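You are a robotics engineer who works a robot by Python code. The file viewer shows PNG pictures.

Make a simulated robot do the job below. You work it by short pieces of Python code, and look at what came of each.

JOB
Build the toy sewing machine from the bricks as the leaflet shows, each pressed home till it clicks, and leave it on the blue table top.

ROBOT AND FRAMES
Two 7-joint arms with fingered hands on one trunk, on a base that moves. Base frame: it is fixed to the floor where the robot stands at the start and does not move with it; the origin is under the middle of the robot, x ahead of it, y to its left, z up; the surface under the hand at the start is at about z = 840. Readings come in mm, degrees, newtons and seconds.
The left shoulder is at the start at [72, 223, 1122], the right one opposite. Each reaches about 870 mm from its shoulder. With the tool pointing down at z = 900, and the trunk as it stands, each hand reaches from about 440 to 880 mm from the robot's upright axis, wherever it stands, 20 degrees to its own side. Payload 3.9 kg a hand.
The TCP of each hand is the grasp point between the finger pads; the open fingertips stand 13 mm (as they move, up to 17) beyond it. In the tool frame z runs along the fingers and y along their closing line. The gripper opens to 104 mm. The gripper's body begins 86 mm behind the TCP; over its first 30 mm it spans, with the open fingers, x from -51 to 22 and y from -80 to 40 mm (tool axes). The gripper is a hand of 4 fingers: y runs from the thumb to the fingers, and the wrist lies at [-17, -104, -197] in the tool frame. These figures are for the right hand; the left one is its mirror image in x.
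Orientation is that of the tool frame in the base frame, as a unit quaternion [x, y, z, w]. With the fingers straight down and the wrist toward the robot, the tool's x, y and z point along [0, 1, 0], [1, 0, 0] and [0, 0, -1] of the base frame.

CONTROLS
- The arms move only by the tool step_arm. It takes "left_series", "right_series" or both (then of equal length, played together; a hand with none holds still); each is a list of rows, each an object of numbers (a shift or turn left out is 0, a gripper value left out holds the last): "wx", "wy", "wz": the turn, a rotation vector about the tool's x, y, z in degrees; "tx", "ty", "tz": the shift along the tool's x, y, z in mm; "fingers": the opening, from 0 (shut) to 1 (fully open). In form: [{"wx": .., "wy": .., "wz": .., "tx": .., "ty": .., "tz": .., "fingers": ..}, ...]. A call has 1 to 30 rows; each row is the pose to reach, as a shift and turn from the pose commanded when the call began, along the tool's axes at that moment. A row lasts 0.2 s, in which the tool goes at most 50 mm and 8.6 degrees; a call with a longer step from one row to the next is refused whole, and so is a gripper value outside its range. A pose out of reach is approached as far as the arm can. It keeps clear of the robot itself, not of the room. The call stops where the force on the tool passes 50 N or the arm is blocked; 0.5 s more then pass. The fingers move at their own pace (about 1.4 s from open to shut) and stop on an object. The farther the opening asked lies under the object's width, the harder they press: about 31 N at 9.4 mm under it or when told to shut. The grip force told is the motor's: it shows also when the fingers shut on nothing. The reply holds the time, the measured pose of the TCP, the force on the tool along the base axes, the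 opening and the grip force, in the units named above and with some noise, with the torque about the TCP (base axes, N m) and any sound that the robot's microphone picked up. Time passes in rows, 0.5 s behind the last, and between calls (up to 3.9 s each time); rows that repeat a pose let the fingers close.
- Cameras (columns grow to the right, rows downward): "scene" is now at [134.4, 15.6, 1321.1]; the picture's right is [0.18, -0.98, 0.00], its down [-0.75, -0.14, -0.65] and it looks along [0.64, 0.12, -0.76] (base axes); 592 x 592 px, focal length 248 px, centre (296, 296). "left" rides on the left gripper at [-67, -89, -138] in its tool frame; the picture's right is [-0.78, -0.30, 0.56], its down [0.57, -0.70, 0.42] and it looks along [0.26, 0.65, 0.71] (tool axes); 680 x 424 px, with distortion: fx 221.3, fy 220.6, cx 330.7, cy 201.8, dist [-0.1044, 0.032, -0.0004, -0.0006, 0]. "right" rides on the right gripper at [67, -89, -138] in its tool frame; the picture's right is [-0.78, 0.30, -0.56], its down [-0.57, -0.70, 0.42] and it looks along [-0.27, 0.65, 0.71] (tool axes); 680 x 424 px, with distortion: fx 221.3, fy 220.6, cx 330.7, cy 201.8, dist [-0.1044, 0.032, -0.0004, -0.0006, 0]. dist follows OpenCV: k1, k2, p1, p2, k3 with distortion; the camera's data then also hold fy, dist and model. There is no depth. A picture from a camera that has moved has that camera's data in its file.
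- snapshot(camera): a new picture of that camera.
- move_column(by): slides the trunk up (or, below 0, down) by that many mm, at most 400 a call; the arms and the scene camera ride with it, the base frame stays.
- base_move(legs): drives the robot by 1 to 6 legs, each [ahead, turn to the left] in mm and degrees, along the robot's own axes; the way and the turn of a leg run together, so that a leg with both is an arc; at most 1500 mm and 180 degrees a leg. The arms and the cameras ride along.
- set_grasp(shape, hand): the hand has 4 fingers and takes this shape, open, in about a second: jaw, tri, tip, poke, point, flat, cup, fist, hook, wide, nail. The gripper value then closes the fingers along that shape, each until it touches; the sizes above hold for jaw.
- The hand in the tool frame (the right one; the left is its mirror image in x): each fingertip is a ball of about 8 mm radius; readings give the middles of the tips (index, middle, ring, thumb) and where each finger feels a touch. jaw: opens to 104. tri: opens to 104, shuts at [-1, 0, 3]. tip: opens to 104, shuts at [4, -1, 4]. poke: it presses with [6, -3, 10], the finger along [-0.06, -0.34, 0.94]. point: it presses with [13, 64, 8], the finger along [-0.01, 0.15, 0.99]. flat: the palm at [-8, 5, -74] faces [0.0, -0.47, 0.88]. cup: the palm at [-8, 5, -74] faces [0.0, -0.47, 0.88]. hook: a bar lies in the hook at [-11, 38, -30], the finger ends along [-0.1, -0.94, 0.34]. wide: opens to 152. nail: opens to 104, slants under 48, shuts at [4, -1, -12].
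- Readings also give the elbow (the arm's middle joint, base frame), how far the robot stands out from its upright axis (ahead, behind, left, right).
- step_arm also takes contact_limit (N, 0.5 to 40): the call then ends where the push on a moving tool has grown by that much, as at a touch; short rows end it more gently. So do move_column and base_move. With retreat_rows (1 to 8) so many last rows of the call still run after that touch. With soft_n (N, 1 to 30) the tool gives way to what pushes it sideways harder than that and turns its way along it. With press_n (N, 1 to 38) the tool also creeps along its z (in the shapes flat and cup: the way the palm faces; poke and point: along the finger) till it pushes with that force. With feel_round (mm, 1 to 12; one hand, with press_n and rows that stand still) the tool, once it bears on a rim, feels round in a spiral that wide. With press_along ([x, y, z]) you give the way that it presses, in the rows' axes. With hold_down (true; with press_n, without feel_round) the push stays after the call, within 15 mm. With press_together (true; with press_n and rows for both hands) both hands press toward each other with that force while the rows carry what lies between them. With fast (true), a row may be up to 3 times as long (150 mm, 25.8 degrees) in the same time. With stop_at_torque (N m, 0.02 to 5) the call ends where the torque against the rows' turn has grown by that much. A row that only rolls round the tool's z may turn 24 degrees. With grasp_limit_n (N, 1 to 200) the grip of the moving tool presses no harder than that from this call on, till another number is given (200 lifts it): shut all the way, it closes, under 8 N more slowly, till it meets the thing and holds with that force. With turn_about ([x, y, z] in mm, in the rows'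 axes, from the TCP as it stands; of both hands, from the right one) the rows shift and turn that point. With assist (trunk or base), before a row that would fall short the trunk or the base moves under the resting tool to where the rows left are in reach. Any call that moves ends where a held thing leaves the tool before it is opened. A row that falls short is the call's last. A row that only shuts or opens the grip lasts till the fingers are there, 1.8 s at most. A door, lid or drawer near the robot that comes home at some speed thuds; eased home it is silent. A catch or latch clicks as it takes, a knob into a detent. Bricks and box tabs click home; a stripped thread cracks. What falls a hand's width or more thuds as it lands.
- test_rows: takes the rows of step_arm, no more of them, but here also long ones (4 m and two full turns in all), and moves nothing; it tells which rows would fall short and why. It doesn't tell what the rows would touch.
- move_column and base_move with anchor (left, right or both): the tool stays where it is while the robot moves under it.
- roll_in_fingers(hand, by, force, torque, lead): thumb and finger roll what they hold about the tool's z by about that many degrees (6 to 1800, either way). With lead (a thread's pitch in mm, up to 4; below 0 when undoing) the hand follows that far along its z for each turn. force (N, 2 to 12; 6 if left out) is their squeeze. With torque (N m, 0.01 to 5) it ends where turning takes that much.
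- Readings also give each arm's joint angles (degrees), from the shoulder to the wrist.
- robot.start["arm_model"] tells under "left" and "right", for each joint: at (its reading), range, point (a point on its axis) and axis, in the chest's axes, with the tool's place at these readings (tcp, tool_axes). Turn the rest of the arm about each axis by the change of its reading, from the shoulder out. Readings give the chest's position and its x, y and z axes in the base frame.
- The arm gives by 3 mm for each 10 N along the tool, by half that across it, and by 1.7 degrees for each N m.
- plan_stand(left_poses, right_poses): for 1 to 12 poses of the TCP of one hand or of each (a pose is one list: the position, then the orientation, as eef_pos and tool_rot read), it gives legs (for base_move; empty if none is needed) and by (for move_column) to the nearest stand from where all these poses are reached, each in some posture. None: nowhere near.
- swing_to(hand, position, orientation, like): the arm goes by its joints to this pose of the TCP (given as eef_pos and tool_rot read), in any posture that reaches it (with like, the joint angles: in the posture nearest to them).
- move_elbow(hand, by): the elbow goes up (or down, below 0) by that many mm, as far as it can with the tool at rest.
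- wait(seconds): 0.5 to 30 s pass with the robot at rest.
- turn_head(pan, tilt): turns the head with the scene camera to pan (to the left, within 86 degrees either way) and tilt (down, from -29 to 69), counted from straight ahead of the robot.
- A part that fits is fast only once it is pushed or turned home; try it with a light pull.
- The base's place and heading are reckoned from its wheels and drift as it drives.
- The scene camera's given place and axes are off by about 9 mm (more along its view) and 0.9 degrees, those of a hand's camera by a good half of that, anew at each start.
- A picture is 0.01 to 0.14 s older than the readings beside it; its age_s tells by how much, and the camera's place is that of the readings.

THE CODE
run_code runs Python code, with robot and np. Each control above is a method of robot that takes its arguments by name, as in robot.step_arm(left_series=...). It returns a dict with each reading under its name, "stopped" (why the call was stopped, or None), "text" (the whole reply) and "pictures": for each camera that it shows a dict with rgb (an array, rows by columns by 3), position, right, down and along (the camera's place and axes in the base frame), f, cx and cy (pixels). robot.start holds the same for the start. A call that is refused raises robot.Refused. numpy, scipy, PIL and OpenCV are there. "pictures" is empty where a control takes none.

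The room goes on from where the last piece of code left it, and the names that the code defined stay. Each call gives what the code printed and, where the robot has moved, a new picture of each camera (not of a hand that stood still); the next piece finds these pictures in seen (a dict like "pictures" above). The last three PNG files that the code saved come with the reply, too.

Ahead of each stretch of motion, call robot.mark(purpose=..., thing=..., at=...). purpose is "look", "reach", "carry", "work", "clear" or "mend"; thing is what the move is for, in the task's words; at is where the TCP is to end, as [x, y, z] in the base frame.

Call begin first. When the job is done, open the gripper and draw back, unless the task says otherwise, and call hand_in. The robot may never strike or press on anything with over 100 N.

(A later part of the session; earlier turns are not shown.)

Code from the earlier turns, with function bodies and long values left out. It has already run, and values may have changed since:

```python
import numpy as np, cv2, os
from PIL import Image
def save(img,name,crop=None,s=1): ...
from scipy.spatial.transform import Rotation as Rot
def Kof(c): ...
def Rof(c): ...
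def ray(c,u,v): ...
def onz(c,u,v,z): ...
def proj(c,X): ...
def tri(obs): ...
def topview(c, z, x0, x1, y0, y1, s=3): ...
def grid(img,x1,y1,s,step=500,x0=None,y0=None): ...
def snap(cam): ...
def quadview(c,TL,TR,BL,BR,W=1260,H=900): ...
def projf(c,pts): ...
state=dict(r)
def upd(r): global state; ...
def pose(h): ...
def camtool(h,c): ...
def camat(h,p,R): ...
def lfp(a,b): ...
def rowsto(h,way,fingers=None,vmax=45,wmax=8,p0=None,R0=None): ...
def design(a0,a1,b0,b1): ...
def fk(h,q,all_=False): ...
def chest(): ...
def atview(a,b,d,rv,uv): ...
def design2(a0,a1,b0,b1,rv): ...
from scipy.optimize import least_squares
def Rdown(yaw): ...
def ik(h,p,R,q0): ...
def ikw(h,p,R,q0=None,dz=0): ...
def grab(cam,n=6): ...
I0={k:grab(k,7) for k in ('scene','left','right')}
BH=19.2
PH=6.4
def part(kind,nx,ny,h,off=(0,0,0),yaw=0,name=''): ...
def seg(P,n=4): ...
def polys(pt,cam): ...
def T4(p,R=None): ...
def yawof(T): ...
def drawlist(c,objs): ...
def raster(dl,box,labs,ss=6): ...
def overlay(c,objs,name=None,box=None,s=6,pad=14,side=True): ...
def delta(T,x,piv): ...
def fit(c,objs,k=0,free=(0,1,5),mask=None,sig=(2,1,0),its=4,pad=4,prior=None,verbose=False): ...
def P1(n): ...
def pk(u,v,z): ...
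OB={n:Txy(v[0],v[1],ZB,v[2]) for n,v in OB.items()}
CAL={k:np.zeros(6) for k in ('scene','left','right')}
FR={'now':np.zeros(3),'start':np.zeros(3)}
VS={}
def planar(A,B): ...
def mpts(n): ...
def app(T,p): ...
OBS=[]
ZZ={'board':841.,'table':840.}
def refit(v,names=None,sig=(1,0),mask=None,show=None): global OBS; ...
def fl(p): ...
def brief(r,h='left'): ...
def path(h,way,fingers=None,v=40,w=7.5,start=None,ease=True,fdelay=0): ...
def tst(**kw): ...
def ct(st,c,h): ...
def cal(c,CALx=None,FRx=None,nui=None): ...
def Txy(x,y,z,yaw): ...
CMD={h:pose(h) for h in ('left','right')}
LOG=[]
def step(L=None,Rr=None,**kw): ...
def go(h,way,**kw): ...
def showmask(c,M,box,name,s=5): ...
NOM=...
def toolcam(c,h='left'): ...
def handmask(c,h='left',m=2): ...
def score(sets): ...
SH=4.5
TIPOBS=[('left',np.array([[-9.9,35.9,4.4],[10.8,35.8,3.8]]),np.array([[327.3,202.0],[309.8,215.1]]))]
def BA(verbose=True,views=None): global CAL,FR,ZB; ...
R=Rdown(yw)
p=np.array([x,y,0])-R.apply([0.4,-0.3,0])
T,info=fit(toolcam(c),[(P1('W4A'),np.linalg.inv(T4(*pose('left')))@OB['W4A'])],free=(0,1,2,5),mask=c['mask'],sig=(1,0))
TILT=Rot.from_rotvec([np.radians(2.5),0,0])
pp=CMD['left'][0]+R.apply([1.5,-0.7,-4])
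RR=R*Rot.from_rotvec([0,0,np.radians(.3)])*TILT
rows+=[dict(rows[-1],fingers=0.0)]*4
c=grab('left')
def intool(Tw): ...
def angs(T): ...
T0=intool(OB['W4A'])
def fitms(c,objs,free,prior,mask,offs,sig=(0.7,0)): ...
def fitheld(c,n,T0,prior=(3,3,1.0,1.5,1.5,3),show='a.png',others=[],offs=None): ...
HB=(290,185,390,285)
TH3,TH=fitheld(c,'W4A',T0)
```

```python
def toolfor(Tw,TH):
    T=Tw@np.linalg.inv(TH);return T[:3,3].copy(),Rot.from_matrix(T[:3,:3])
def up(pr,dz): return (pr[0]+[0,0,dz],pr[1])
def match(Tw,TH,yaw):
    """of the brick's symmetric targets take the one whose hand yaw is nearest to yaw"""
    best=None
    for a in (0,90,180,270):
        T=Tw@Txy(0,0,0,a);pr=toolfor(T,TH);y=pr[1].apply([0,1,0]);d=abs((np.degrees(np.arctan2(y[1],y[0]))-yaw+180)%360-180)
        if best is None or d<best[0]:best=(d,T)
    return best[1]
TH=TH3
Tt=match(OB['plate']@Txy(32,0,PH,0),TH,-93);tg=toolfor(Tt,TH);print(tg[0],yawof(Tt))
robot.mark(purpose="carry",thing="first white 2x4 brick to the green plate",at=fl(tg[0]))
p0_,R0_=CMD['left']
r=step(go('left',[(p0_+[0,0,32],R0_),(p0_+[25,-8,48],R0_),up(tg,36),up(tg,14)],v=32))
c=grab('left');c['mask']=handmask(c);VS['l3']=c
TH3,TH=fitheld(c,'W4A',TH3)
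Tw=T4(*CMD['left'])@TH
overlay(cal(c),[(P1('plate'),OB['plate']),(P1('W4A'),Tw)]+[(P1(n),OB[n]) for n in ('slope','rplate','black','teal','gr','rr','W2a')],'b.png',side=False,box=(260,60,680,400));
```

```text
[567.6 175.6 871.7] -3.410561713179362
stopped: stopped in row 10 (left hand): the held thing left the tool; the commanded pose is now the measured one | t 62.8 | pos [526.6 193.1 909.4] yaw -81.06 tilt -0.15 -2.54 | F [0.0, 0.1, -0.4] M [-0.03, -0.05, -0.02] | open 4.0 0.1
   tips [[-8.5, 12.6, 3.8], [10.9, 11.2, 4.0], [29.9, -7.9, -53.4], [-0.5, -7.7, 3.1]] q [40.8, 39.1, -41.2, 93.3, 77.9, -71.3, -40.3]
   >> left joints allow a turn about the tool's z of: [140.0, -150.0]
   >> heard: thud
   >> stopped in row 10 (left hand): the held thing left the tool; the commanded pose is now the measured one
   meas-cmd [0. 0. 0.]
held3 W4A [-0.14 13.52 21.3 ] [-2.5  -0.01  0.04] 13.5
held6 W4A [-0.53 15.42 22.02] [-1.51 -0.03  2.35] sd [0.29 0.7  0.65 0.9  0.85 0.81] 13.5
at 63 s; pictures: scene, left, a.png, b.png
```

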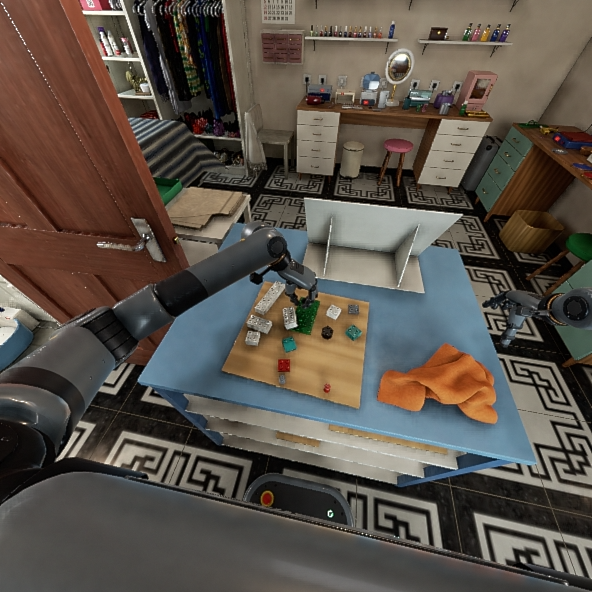

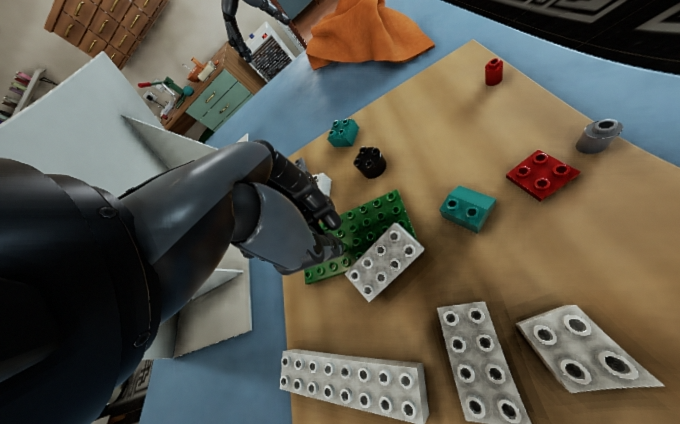

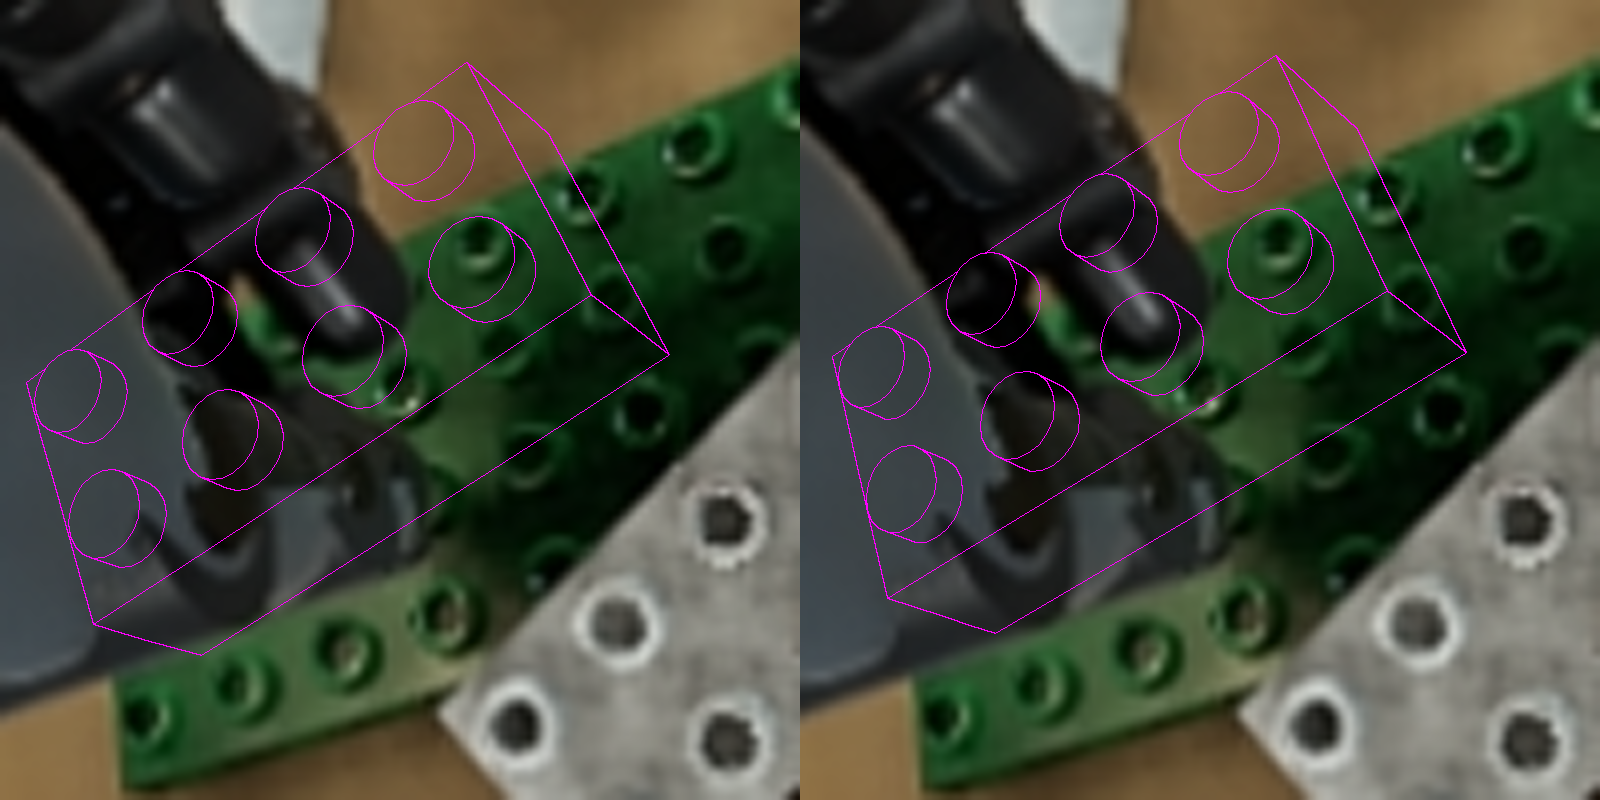

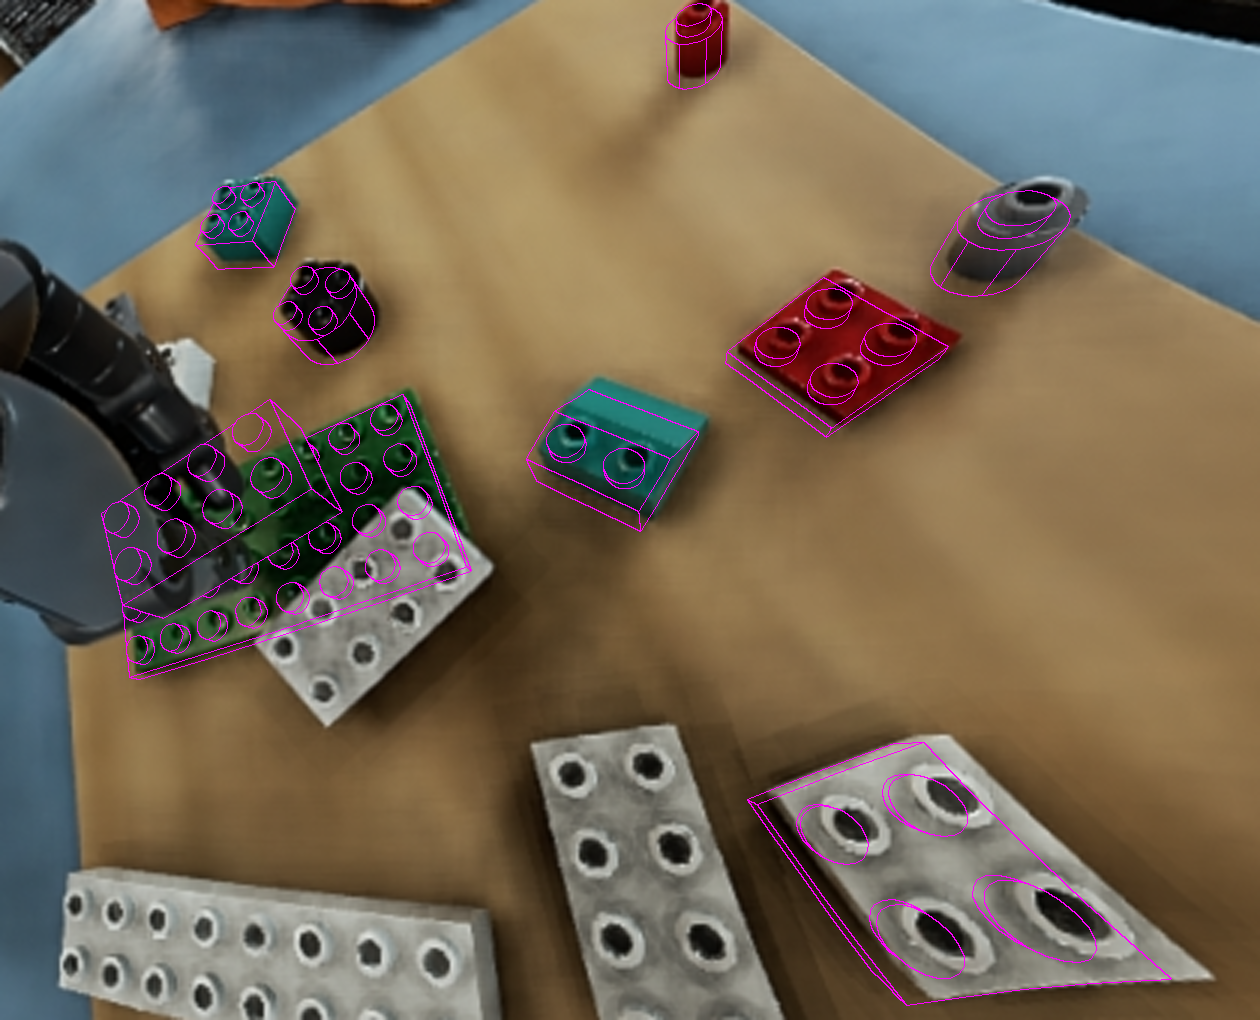

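```python
print(c['position'],ct(state,c,'left')[0])
for n in ['slope','rplate','black','teal','gr','rr','W2a','W4B','W8']:
    pass
refit('l3',['slope','rplate','black','teal','gr','rr','W2a','W4B','W8'],sig=(3,2,1,0),show='a.png')
BA()
for v in ('l1','l2','l3'):
    names=[o[1] for o in OBS if o[0]==v];refit(v,names)
BA()
for v in ('l1','l2','l3'):print(v,VS[v]['nui'])
```

```text
[ 448.   263.2 1049.5] [ -67.1  -87.6 -136.2]
slope [-4.1 -1.1  0.3] 9.3
rplate [-3.7 -0.9  0.5] 10.8
black [-3.1 -1.1 -0.7] 14.1
teal [-3.  -1.1  2. ] 12.3
gr [-4.  -1.1  0. ] 9.9
rr [-3.9 -1.6  0. ] 11.7
W2a [-4.1 -0.5 -0.5] 15.7
W4B [-4.1 -0.7 -0.1] 15.0
W8 [-4.3 -0.7 -0.1] 12.4
scene [ 3.8   1.74 -1.3  -0.71 -0.18  0.51] [1.75 1.83 1.35 0.14 0.15 0.13]
left [-1.19  4.8  -4.31  0.09 -0.56 -0.11] [0.59 0.65 1.18 0.11 0.08 0.11]
right [ 5.38 -1.74 11.75 -0.2   0.25 -0.32] [0.99 1.13 1.33 0.15 0.14 0.14]
[-52.72  -3.88   3.  ] {'board': 844.73, 'table': 840.0} [1.15 5.  ] obj sd [0.8  0.65 0.27]
{'l1': 0.25, 'l2': 0.13, 'l3': 0.17, 'm_left': 0.11, 'm_right': 0.15, 'm_scene': 0.18, 'n_left': 0.13, 'n_right': 0.12, 'n_scene': 0.16, 's_left': 0.14, 's_right': 0.16, 's_scene': 0.14} tips [array([ 0.05, -0.02,  0.06, -0.65])]
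scene [ 3.57  1.8  -1.19 -0.72 -0.2   0.51] [1.74 1.83 1.34 0.14 0.15 0.13]
left [-1.19  4.82 -4.27  0.08 -0.56 -0.1 ] [0.59 0.65 1.17 0.11 0.08 0.11]
right [ 5.32 -1.83 11.61 -0.19  0.24 -0.33] [0.99 1.12 1.32 0.15 0.14 0.14]
[-52.73  -3.85   3.  ] {'board': 844.89, 'table': 840.0} [1.15 5.  ] obj sd [0.79 0.65 0.27]
{'l1': 0.25, 'l2': 0.12, 'l3': 0.15, 'm_left': 0.11, 'm_right': 0.15, 'm_scene': 0.18, 'n_left': 0.13, 'n_right': 0.12, 'n_scene': 0.16, 's_left': 0.14, 's_right': 0.16, 's_scene': 0.14} tips [array([ 0.04, -0.01,  0.05, -0.63])]
l1 [ 1.   0.3 -0.4 -0.   0.   0. ]
l2 [ 1.1 -0.1 -0.6  0.  -0.   0. ]
l3 [-1.3  0.5  0.7  0.   0.  -0.1]
at 63 s; pictures: a.png
```

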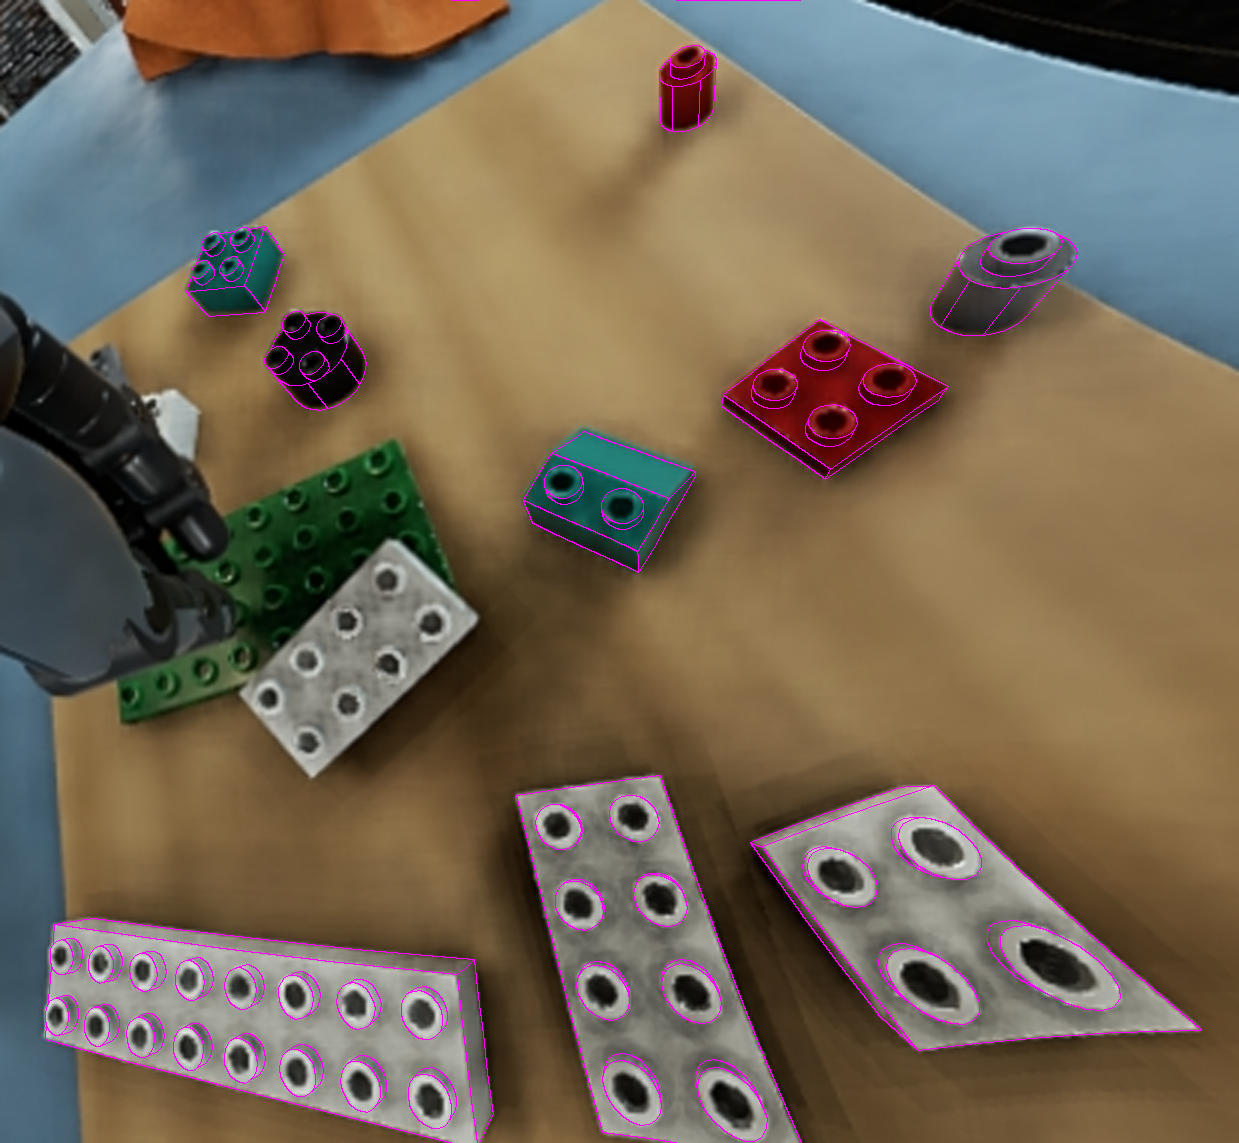

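```python
def campos_tool():
    return toolcam(I0['left'])['position']
oldCAL=dict(CAL,left=np.array([-0.72,3.91,-3.,0.2,-0.5,0.03]))
def tc_with(C):
    t,Rc=NOM['left'];d=dict(I0['left']);d.update(position=t,right=Rc[0],down=Rc[1],along=Rc[2]);return cal(d,C,FR,np.zeros(3*2))
def heldnew(pold):
    a=tc_with(oldCAL);b=tc_with(CAL);return b['position']+Rof(b).T@Rof(a)@(np.array(pold)-a['position'])
print('with tips',campos_tool(),heldnew([0.44,6.37,20.6]))
keep=(dict(CAL),dict(FR),dict(ZZ),dict(OB),{v:VS[v]['nui'].copy() for v in VS},TIPOBS)
TIPOBS=[];BA();print('without',campos_tool(),heldnew([0.44,6.37,20.6]))
tc=tc_with(CAL)
for tp,uv in zip(keep[5][0][1],keep[5][0][2]):
    rr=ray(tc,*uv);o=tc['position']
    print(tp,'at y:',o+rr*(tp[1]-o[1])/rr[1],'at x:',o+rr*(tp[0]-o[0])/rr[0],'at z',o+rr*(tp[2]-o[2])/rr[2])
for v in VS:print(v,VS[v]['nui'])
print([ (np.round(l[2][0]-l[1][0],1)) for l in LOG])
```

```text
with tips [ -64.5  -94.7 -138.9] [ 0.7  5.3 19.8]
scene [ 3.43  2.64  0.11 -0.72 -0.14  0.58] [1.75 2.3  2.13 0.14 0.16 0.15]
left [-0.52  6.05 -3.38  0.13 -0.52 -0.04] [1.42 1.42 1.83 0.12 0.09 0.12]
right [ 4.01 -1.5  12.67 -0.23  0.29 -0.27] [1.66 1.61 1.94 0.15 0.15 0.15]
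[-52.44  -3.76   3.  ] {'board': 843.35, 'table': 840.0} [2.44 5.  ] obj sd [0.79 0.98 0.28]
{'l1': 0.25, 'l2': 0.12, 'l3': 0.15, 'm_left': 0.11, 'm_right': 0.15, 'm_scene': 0.18, 'n_left': 0.13, 'n_right': 0.12, 'n_scene': 0.16, 's_left': 0.14, 's_right': 0.16, 's_scene': 0.14} tips []
without [ -64.   -95.2 -137.3] [ 1.3  4.7 21.3]
[-9.9 35.9  4.4] at y: [-9.  35.9  6.5] at x: [-9.9 33.7  4.1] at z [-9.8 34.   4.4]
[10.8 35.8  3.8] at y: [12.4 35.8  6.6] at x: [10.8 33.1  3.6] at z [10.9 33.2  3.8]
s_scene [ 0.   0.1 -0.1  0.  -0.   0. ]
n_scene [ 0.  -0.1  0.2 -0.  -0.  -0. ]
s_left [ 0.   0.1  0.3  0.  -0.  -0. ]
n_left [-0.8  0.1  0.1 -0.   0.1  0. ]
s_right [ 0.2 -0.1 -0.1 -0.  -0.  -0. ]
n_right [-0.6 -0.3  0.4 -0.  -0.  -0. ]
m_scene [ 0.   0.1 -0.1 -0.   0.   0. ]
m_left [-0.3 -0.4 -0.1 -0.  -0.   0.1]
m_right [ 0.5  0.4 -0.1  0.   0.   0. ]
l1 [ 1.   0.2 -0.4 -0.  -0.   0. ]
l2 [ 1.1 -0.3 -0.5  0.  -0.   0. ]
l3 [-1.   0.5  0.5  0.   0.  -0.1]
[array([-0.1,  0.2,  0.7]), array([ 0.4, -0.9, -1. ]), array([ 0.8, -0.8,  0.6]), array([0., 0., 0.]), array([ 0.6,  0.5, -0.6]), array([0., 0., 0.])]
at 63 s; pictures: none, as the robot has not moved
```

```python
CAL,FR,ZZ,OB=keep[0],keep[1],keep[2],keep[3];TIPOBS=keep[5];ZB=ZZ['board']
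for v in VS:VS[v]['nui']=keep[4][v]
def tipcrop(c,st,h,s=10,pad=22):
    p=np.array(st[h+'_eef_pos']);R=Rot.from_quat(st[h+'_tool_rot']);W=p+R.apply(np.array(st[h+'_fingertips']))
    uv=projf(c,W);d=(W-c['position'])@c['along'];H_,W_=c['rgb'].shape[:2]
    b=(max(0,int(uv[:,0].min()-pad)),max(0,int(uv[:,1].min()-pad)),min(W_,int(uv[:,0].max()+pad)),min(H_,int(uv[:,1].max()+pad)))
    s=int(min(s,1300/(b[2]-b[0])))
    a=c['rgb'][b[1]:b[3],b[0]:b[2]].astype(float);a=(255*(a/255)**0.65).astype(np.uint8)
    a=cv2.resize(a,None,fx=s,fy=s,interpolation=cv2.INTER_CUBIC)
    for w,dd,q in zip(W,d,uv):
        cv2.circle(a,(int((q[0]-b[0]+.5)*s),int((q[1]-b[1]+.5)*s)),int(8*c['f']/dd*s),(255,0,255),1)
    return a
cs=grab('scene')
Image.fromarray(tipcrop(cal(cs),state,'left',14)).save('a.png')
sc=dict(VS['s_scene']);sc['frame']='now'
Image.fromarray(tipcrop(cal(sc),robot.start,'left',12,30)).save('b.png')
Image.fromarray(tipcrop(cal(cs),state,'right',14)).save('c.png')
```

```text
at 63 s; pictures: a.png, b.png, c.png
```

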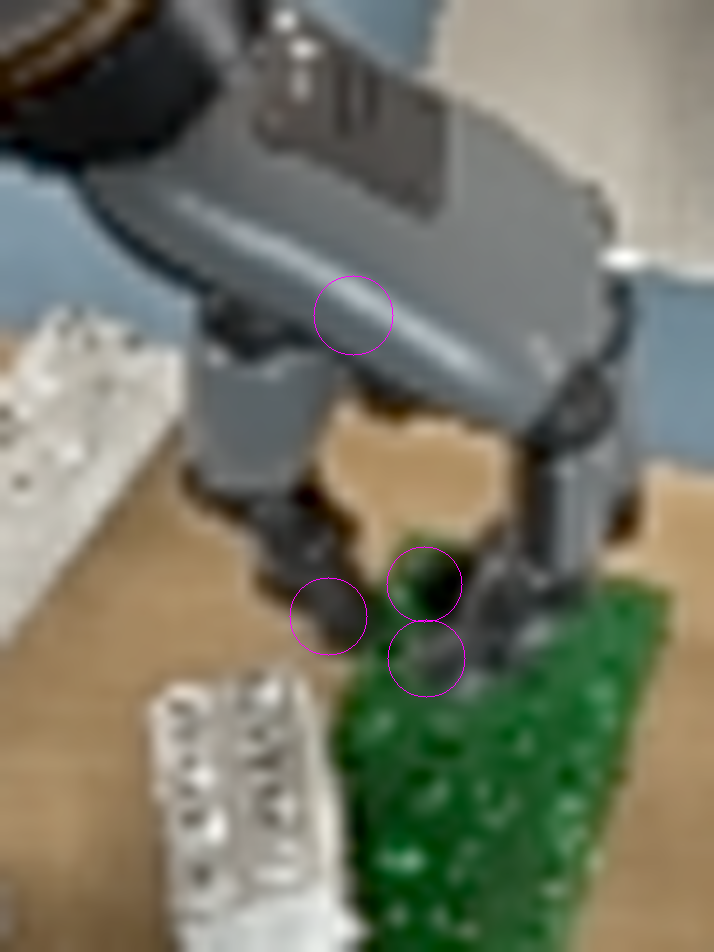

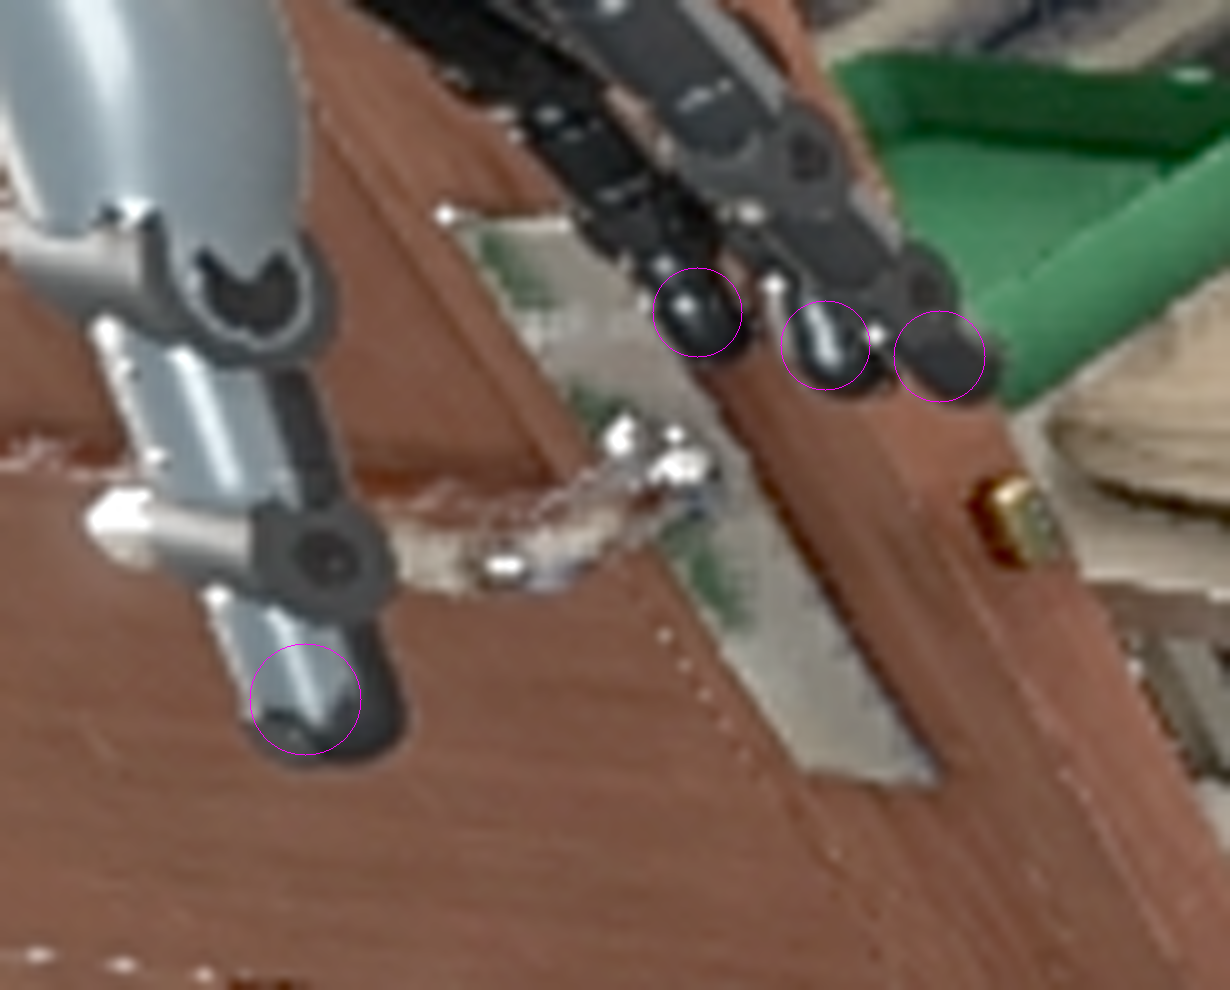

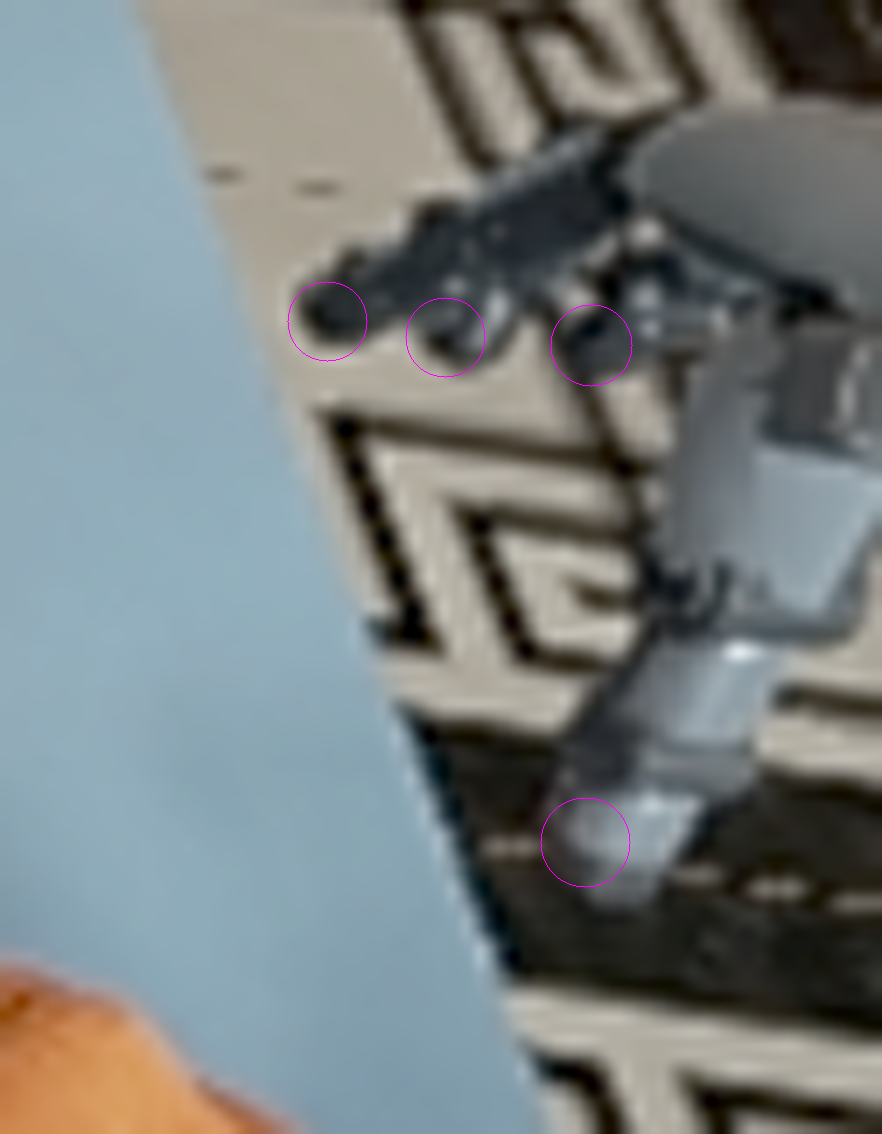

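```python
c=VS['l3'];cc=cal(c)
# stud tops of the fallen brick, picked in the last overlay (box 260,60, scale 3)
uv=np.array([[401,527],[362,569],[321,608],[283,647],[447,571],[404,613],[364,652],[323,691]])/3+[260,60]-0.33
M=np.array([[(i-1.5)*16,(j-.5)*16,BH+SH-1] for j in (0,1) for i in range(4)])
def f(x): 
    T=T4(x[:3],Rot.from_rotvec(x[3:]));return (projf(cc,app(T,M))-uv).ravel()
sols=[]
for rx in (-.3,.3):
    o=least_squares(f,[500,215,850,rx,0,0.2]);T=T4(o.x[:3],Rot.from_rotvec(o.x[3:]));print(o.cost,o.x[:3],np.degrees(o.x[3:]));sols.append((o.cost,T))
T=min(sols,key=lambda s:s[0])[1]
T,info=fit(cc,[(P1('W4A'),T),(P1('plate'),OB['plate'])],free=range(6),mask=c['mask'],sig=(0.7,0),its=8);print(T[:3,3],Rot.from_matrix(T[:3,:3]).as_euler('ZYX',degrees=True),info)
print('bottom corners',app(T,[[32,16,0],[32,-16,0],[-32,-16,0],[-32,16,0]]))
Tp,info=fit(cc,[(P1('plate'),OB['plate']),(P1('W4A'),T)],mask=c['mask'],sig=(1,0));print(Tp[:3,3],yawof(Tp),info['moved'])
css=cal(cs);T2,info=fit(css,[(P1('W4A'),T),(P1('plate'),Tp)],free=(0,1),sig=(0.7,0));print('scene',info['moved'])
overlay(cc,[(P1('plate'),Tp),(P1('W4A'),T)],'a.png');overlay(css,[(P1('plate'),Tp),(P1('W4A'),T)],'b.png',s=12);
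TF=T
```

```text
0.25942589533911165 [503.5 208.1 856.4] [-21.6   2.6  21. ]
0.25942589536793936 [503.5 208.1 856.4] [-21.6   2.6  21. ]
[504.  208.3 854.2] [ 20.2   5.7 -19.1] {'rms': 15.03084814835244, 'sd': array([0. , 0. , 0.1, 0.1, 0.1, 0.1]), 'moved': array([ 0.5, -0.1, -2. ,  1.7, -0. , -0. ])}
bottom corners [[528.2 233.3 845.8]
 [539.6 205.3 856.2]
 [479.9 183.3 862.6]
 [468.4 211.3 852.2]]
[534.2 170.9 844.9] -3.7902317089964583 [ 0.1 -0.4  0.   0.   0.  -0.2]
scene [-1.2  0.5  0.   0.   0.   0. ]
at 63 s; pictures: a.png, b.png
```

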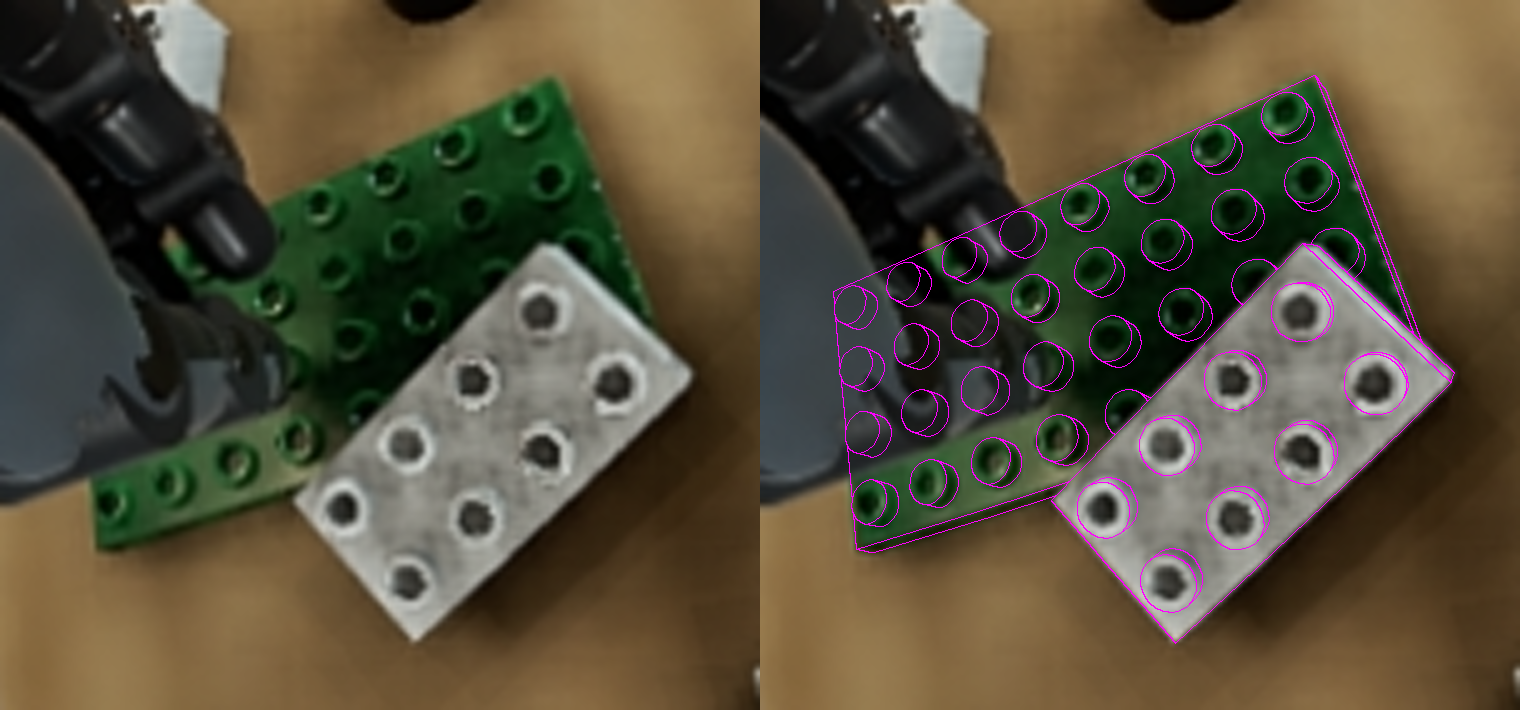

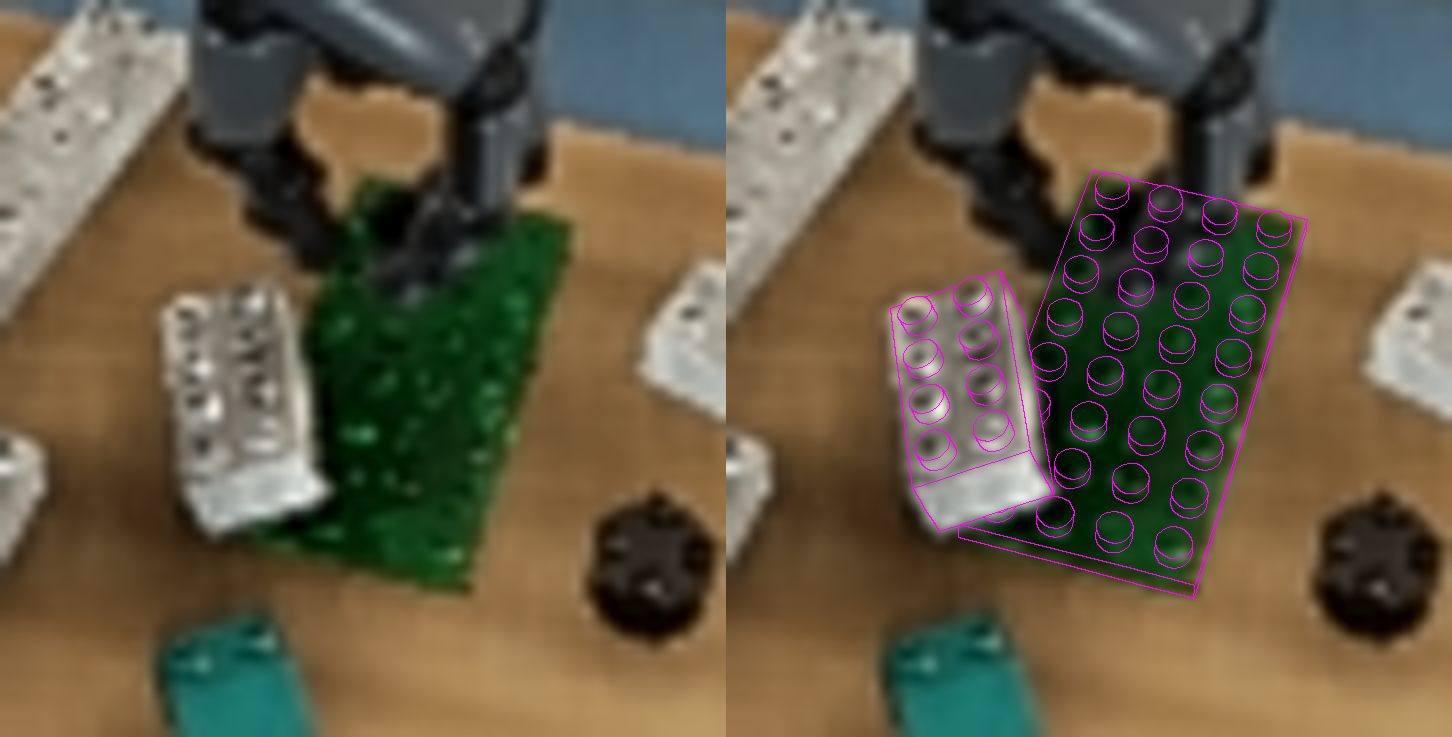

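```python
def THnom(x,y,z,yaw=0):
    T=np.diag([1,-1,-1,1.]);T[:3,3]=[x,y,z];T[:3,:3]=Rot.from_euler('z',yaw,degrees=True).as_matrix()@T[:3,:3];return T
def back(pr,d): return (pr[0]-pr[1].apply([0,0,d]),pr[1])
TH0=THnom(0.6,4.0,16.8,1.0)
Tg=match(TF,TH0,-70);g=toolfor(Tg,TH0);print(g[0],g[1].apply([0,0,1]))
print('thumb nail open',g[0]+g[1].apply([-2,-35,14.5]),'fingers',g[0]+g[1].apply([[-10,31,12],[10,31,12]]))
robot.mark(purpose="mend",thing="the dropped white 2x4 brick",at=fl(g[0]))
r=step(go('left',[back(g,42),back(g,22)],fingers=48/104,v=20))
c=grab('left');c['mask']=handmask(c);tc=toolcam(c)
T,info=fit(tc,[(P1('W4A'),intool(Tg)),(P1('plate'),intool(Tp))],free=range(6),mask=c['mask'],sig=(1,0),prior=(2,2,1.5,2,2,2));print(T[:3,3],angs(T),info)
overlay(tc,[(P1('W4A'),T)],'a.png',s=8);
```

```text
[501.6 217.2 868.8] [ 0.  -0.3 -0.9]
thumb nail open [487.  242.  844.1] fingers [[504.2 182.6 868.6]
 [522.7 189.8 866.5]]
stopped: None | t 64.5 | pos [502.4 222.7 885.5] yaw -66.58 tilt -5.89 18.74 | F [0.6, -0.6, 0.4] M [-0.01, -0.03, 0.0] | open 46.3 0.0
   tips [[-10.9, 32.4, 4.4], [11.1, 31.9, 3.7], [29.9, -7.9, -53.4], [0.0, -33.1, 3.5]] q [20.6, 42.8, -26.4, 98.6, 90.6, -57.6, -47.3]
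   >> left joints allow a turn about the tool's z of: [150.0, -150.0]
   meas-cmd [ 1.4 -2.  -4. ]
[ 0.9  3.9 38.3] [-1.2  0.3  0.2] {'rms': 8.811325522362266, 'sd': array([0.6, 0.3, 0.7, 1.1, 1.5, 0.7]), 'moved': array([ 0.3, -0.3, -0.5, -1.2,  0.3, -0.8])}
at 65 s; pictures: scene, left, a.png
```

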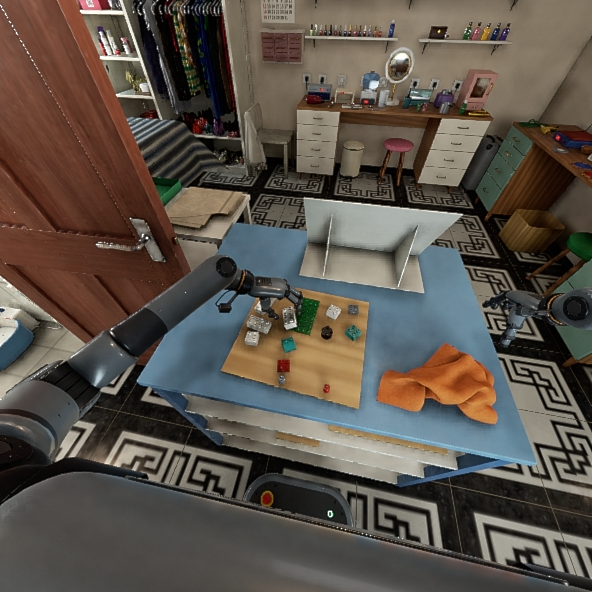

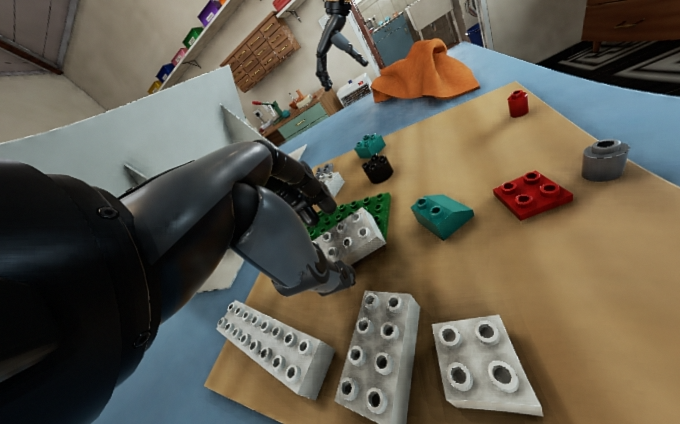

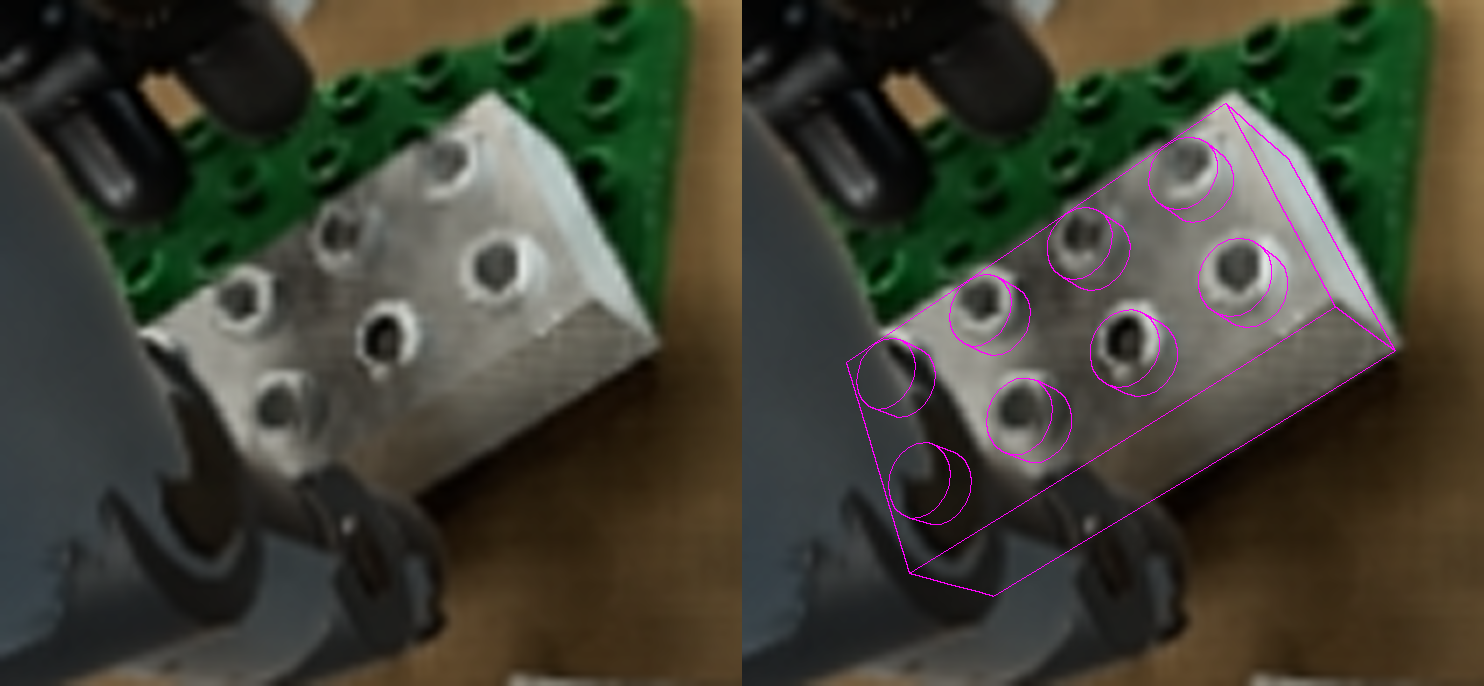

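```python
def drawlist(c,objs):
    items=[];upv=objs[0][1][:3,2];upv=np.array([0,0,np.sign(upv[2])]) if abs(upv[2])<.9 else upv
    for oi,(parts,T) in enumerate(objs):
        for pi,pt in enumerate(parts):
            Tp=T@Txy(*pt['off'],pt['yaw']);cam=Tp[:3,:3].T@(c['position']-Tp[:3,3])
            items.append((round(float((Tp[:3,3]-objs[0][1][:3,3])@T[:3,2])/3.2),-np.linalg.norm(cam),oi,pi,Tp,polys(pt,cam)))
    items.sort(key=lambda t:(t[0],t[1]));out=[]
    for _,_,oi,pi,Tp,pl in items:
        allp=np.concatenate([q[1] for q in pl]);uv=projf(c,allp@Tp[:3,:3].T+Tp[:3,3]);k=0
        for lab,Pp,hull in pl:
            out.append(((oi,pi,lab),uv[k:k+len(Pp)],hull));k+=len(Pp)
    return out
print(ct(state,c,'left')[0]);VS['l4']=c
refit('l4',['slope','rplate','black','teal','gr','rr','W2a','W4B','W8'],sig=(2,1,0),show='b.png')
BA();refit('l4');BA()
print({v:VS[v]['nui'][:3] for v in ('l1','l2','l3','l4')},campos_tool())
tc=toolcam(c)
T,info=fit(tc,[(P1('W4A'),T)],free=range(6),mask=c['mask'],sig=(1,0),prior=(2,2,2,2,2,2),its=8);print(T[:3,3],angs(T),info)
overlay(tc,[(P1('W4A'),T)],'a.png',s=8);
def toolpose_from(c):
    cc=cal(c);tc=toolcam(c);M=Rof(cc).T@Rof(tc);return cc['position']-M@tc['position'],Rot.from_matrix(M)
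print(toolpose_from(c)[0],CMD['left'][0],pose('left')[0],(T4(*toolpose_from(c))@T)[:3,3])
```

```text
[ -66.9  -87.7 -138.6]
slope [-0.6 -3.   0.4] 11.8
rplate [-1.4 -2.4  0.1] 9.4
black [ 1.  -5.4 -0.8] 14.0
teal [ 1.3 -7.3  0. ] 14.1
gr [-2.1 -2.9  0. ] 10.1
rr [-2.4 -5.7  0. ] 11.9
W2a [-0.6 -0.8  0.2] 18.8
W4B [ 0.1 -0.6  0. ] 17.7
W8 [ 0.8 -0.8 -0.1] 17.1
scene [ 3.5   1.96 -2.03 -0.72 -0.2   0.46] [1.66 1.8  1.2  0.14 0.14 0.12]
left [-1.3   4.91 -4.56  0.09 -0.58 -0.17] [0.58 0.61 1.   0.1  0.07 0.09]
right [ 5.43 -1.59 11.24 -0.17  0.22 -0.37] [0.93 1.09 1.14 0.14 0.13 0.13]
[-52.78  -3.78   3.  ] {'board': 844.96, 'table': 840.0} [1. 5.] obj sd [0.7  0.62 0.22]
{'l1': 0.26, 'l2': 0.12, 'l3': 0.16, 'l4': 0.31, 'm_left': 0.11, 'm_right': 0.15, 'm_scene': 0.18, 'n_left': 0.13, 'n_right': 0.12, 'n_scene': 0.16, 's_left': 0.14, 's_right': 0.17, 's_scene': 0.14} tips [array([ 0.1 , -0.14,  0.14, -0.76])]
scene [ 3.39  1.76 -1.71 -0.72 -0.19  0.49] [1.65 1.79 1.19 0.14 0.14 0.12]
left [-1.27  4.88 -4.62  0.11 -0.58 -0.14] [0.58 0.61 1.   0.1  0.07 0.09]
right [ 5.29 -1.86 11.04 -0.19  0.25 -0.34] [0.93 1.08 1.13 0.14 0.13 0.13]
[-52.75  -3.77   3.  ] {'board': 845.36, 'table': 840.0} [0.99 5.  ] obj sd [0.69 0.61 0.21]
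{'l1': 0.26, 'l2': 0.12, 'l3': 0.14, 'l4': 0.15, 'm_left': 0.11, 'm_right': 0.15, 'm_scene': 0.18, 'n_left': 0.13, 'n_right': 0.12, 'n_scene': 0.16, 's_left': 0.14, 's_right': 0.17, 's_scene': 0.14} tips [array([ 0.09, -0.16,  0.13, -0.8 ])]
{'l1': array([ 1. ,  0.3, -0.7]), 'l2': array([ 1. , -0.2, -0.9]), 'l3': array([-1.1,  0.2,  0.5]), 'l4': array([0.4, 0.9, 0.9])} [ -64.4  -94.9 -139.1]
[-1.4  2.5 35.6] [ 0.3 -0.9  1.2] {'rms': 17.509647051090457, 'sd': array([0. , 0.1, 0.1, 0.2, 0.1, 0.1]), 'moved': array([-2.1, -1.2, -2.7,  1.5, -1.1,  1. ])}
[503.4 222.3 885.8] [501.  224.7 889.5] [502.4 222.7 885.5] [504.1 207.6 853.2]
at 65 s; pictures: b.png, a.png
```

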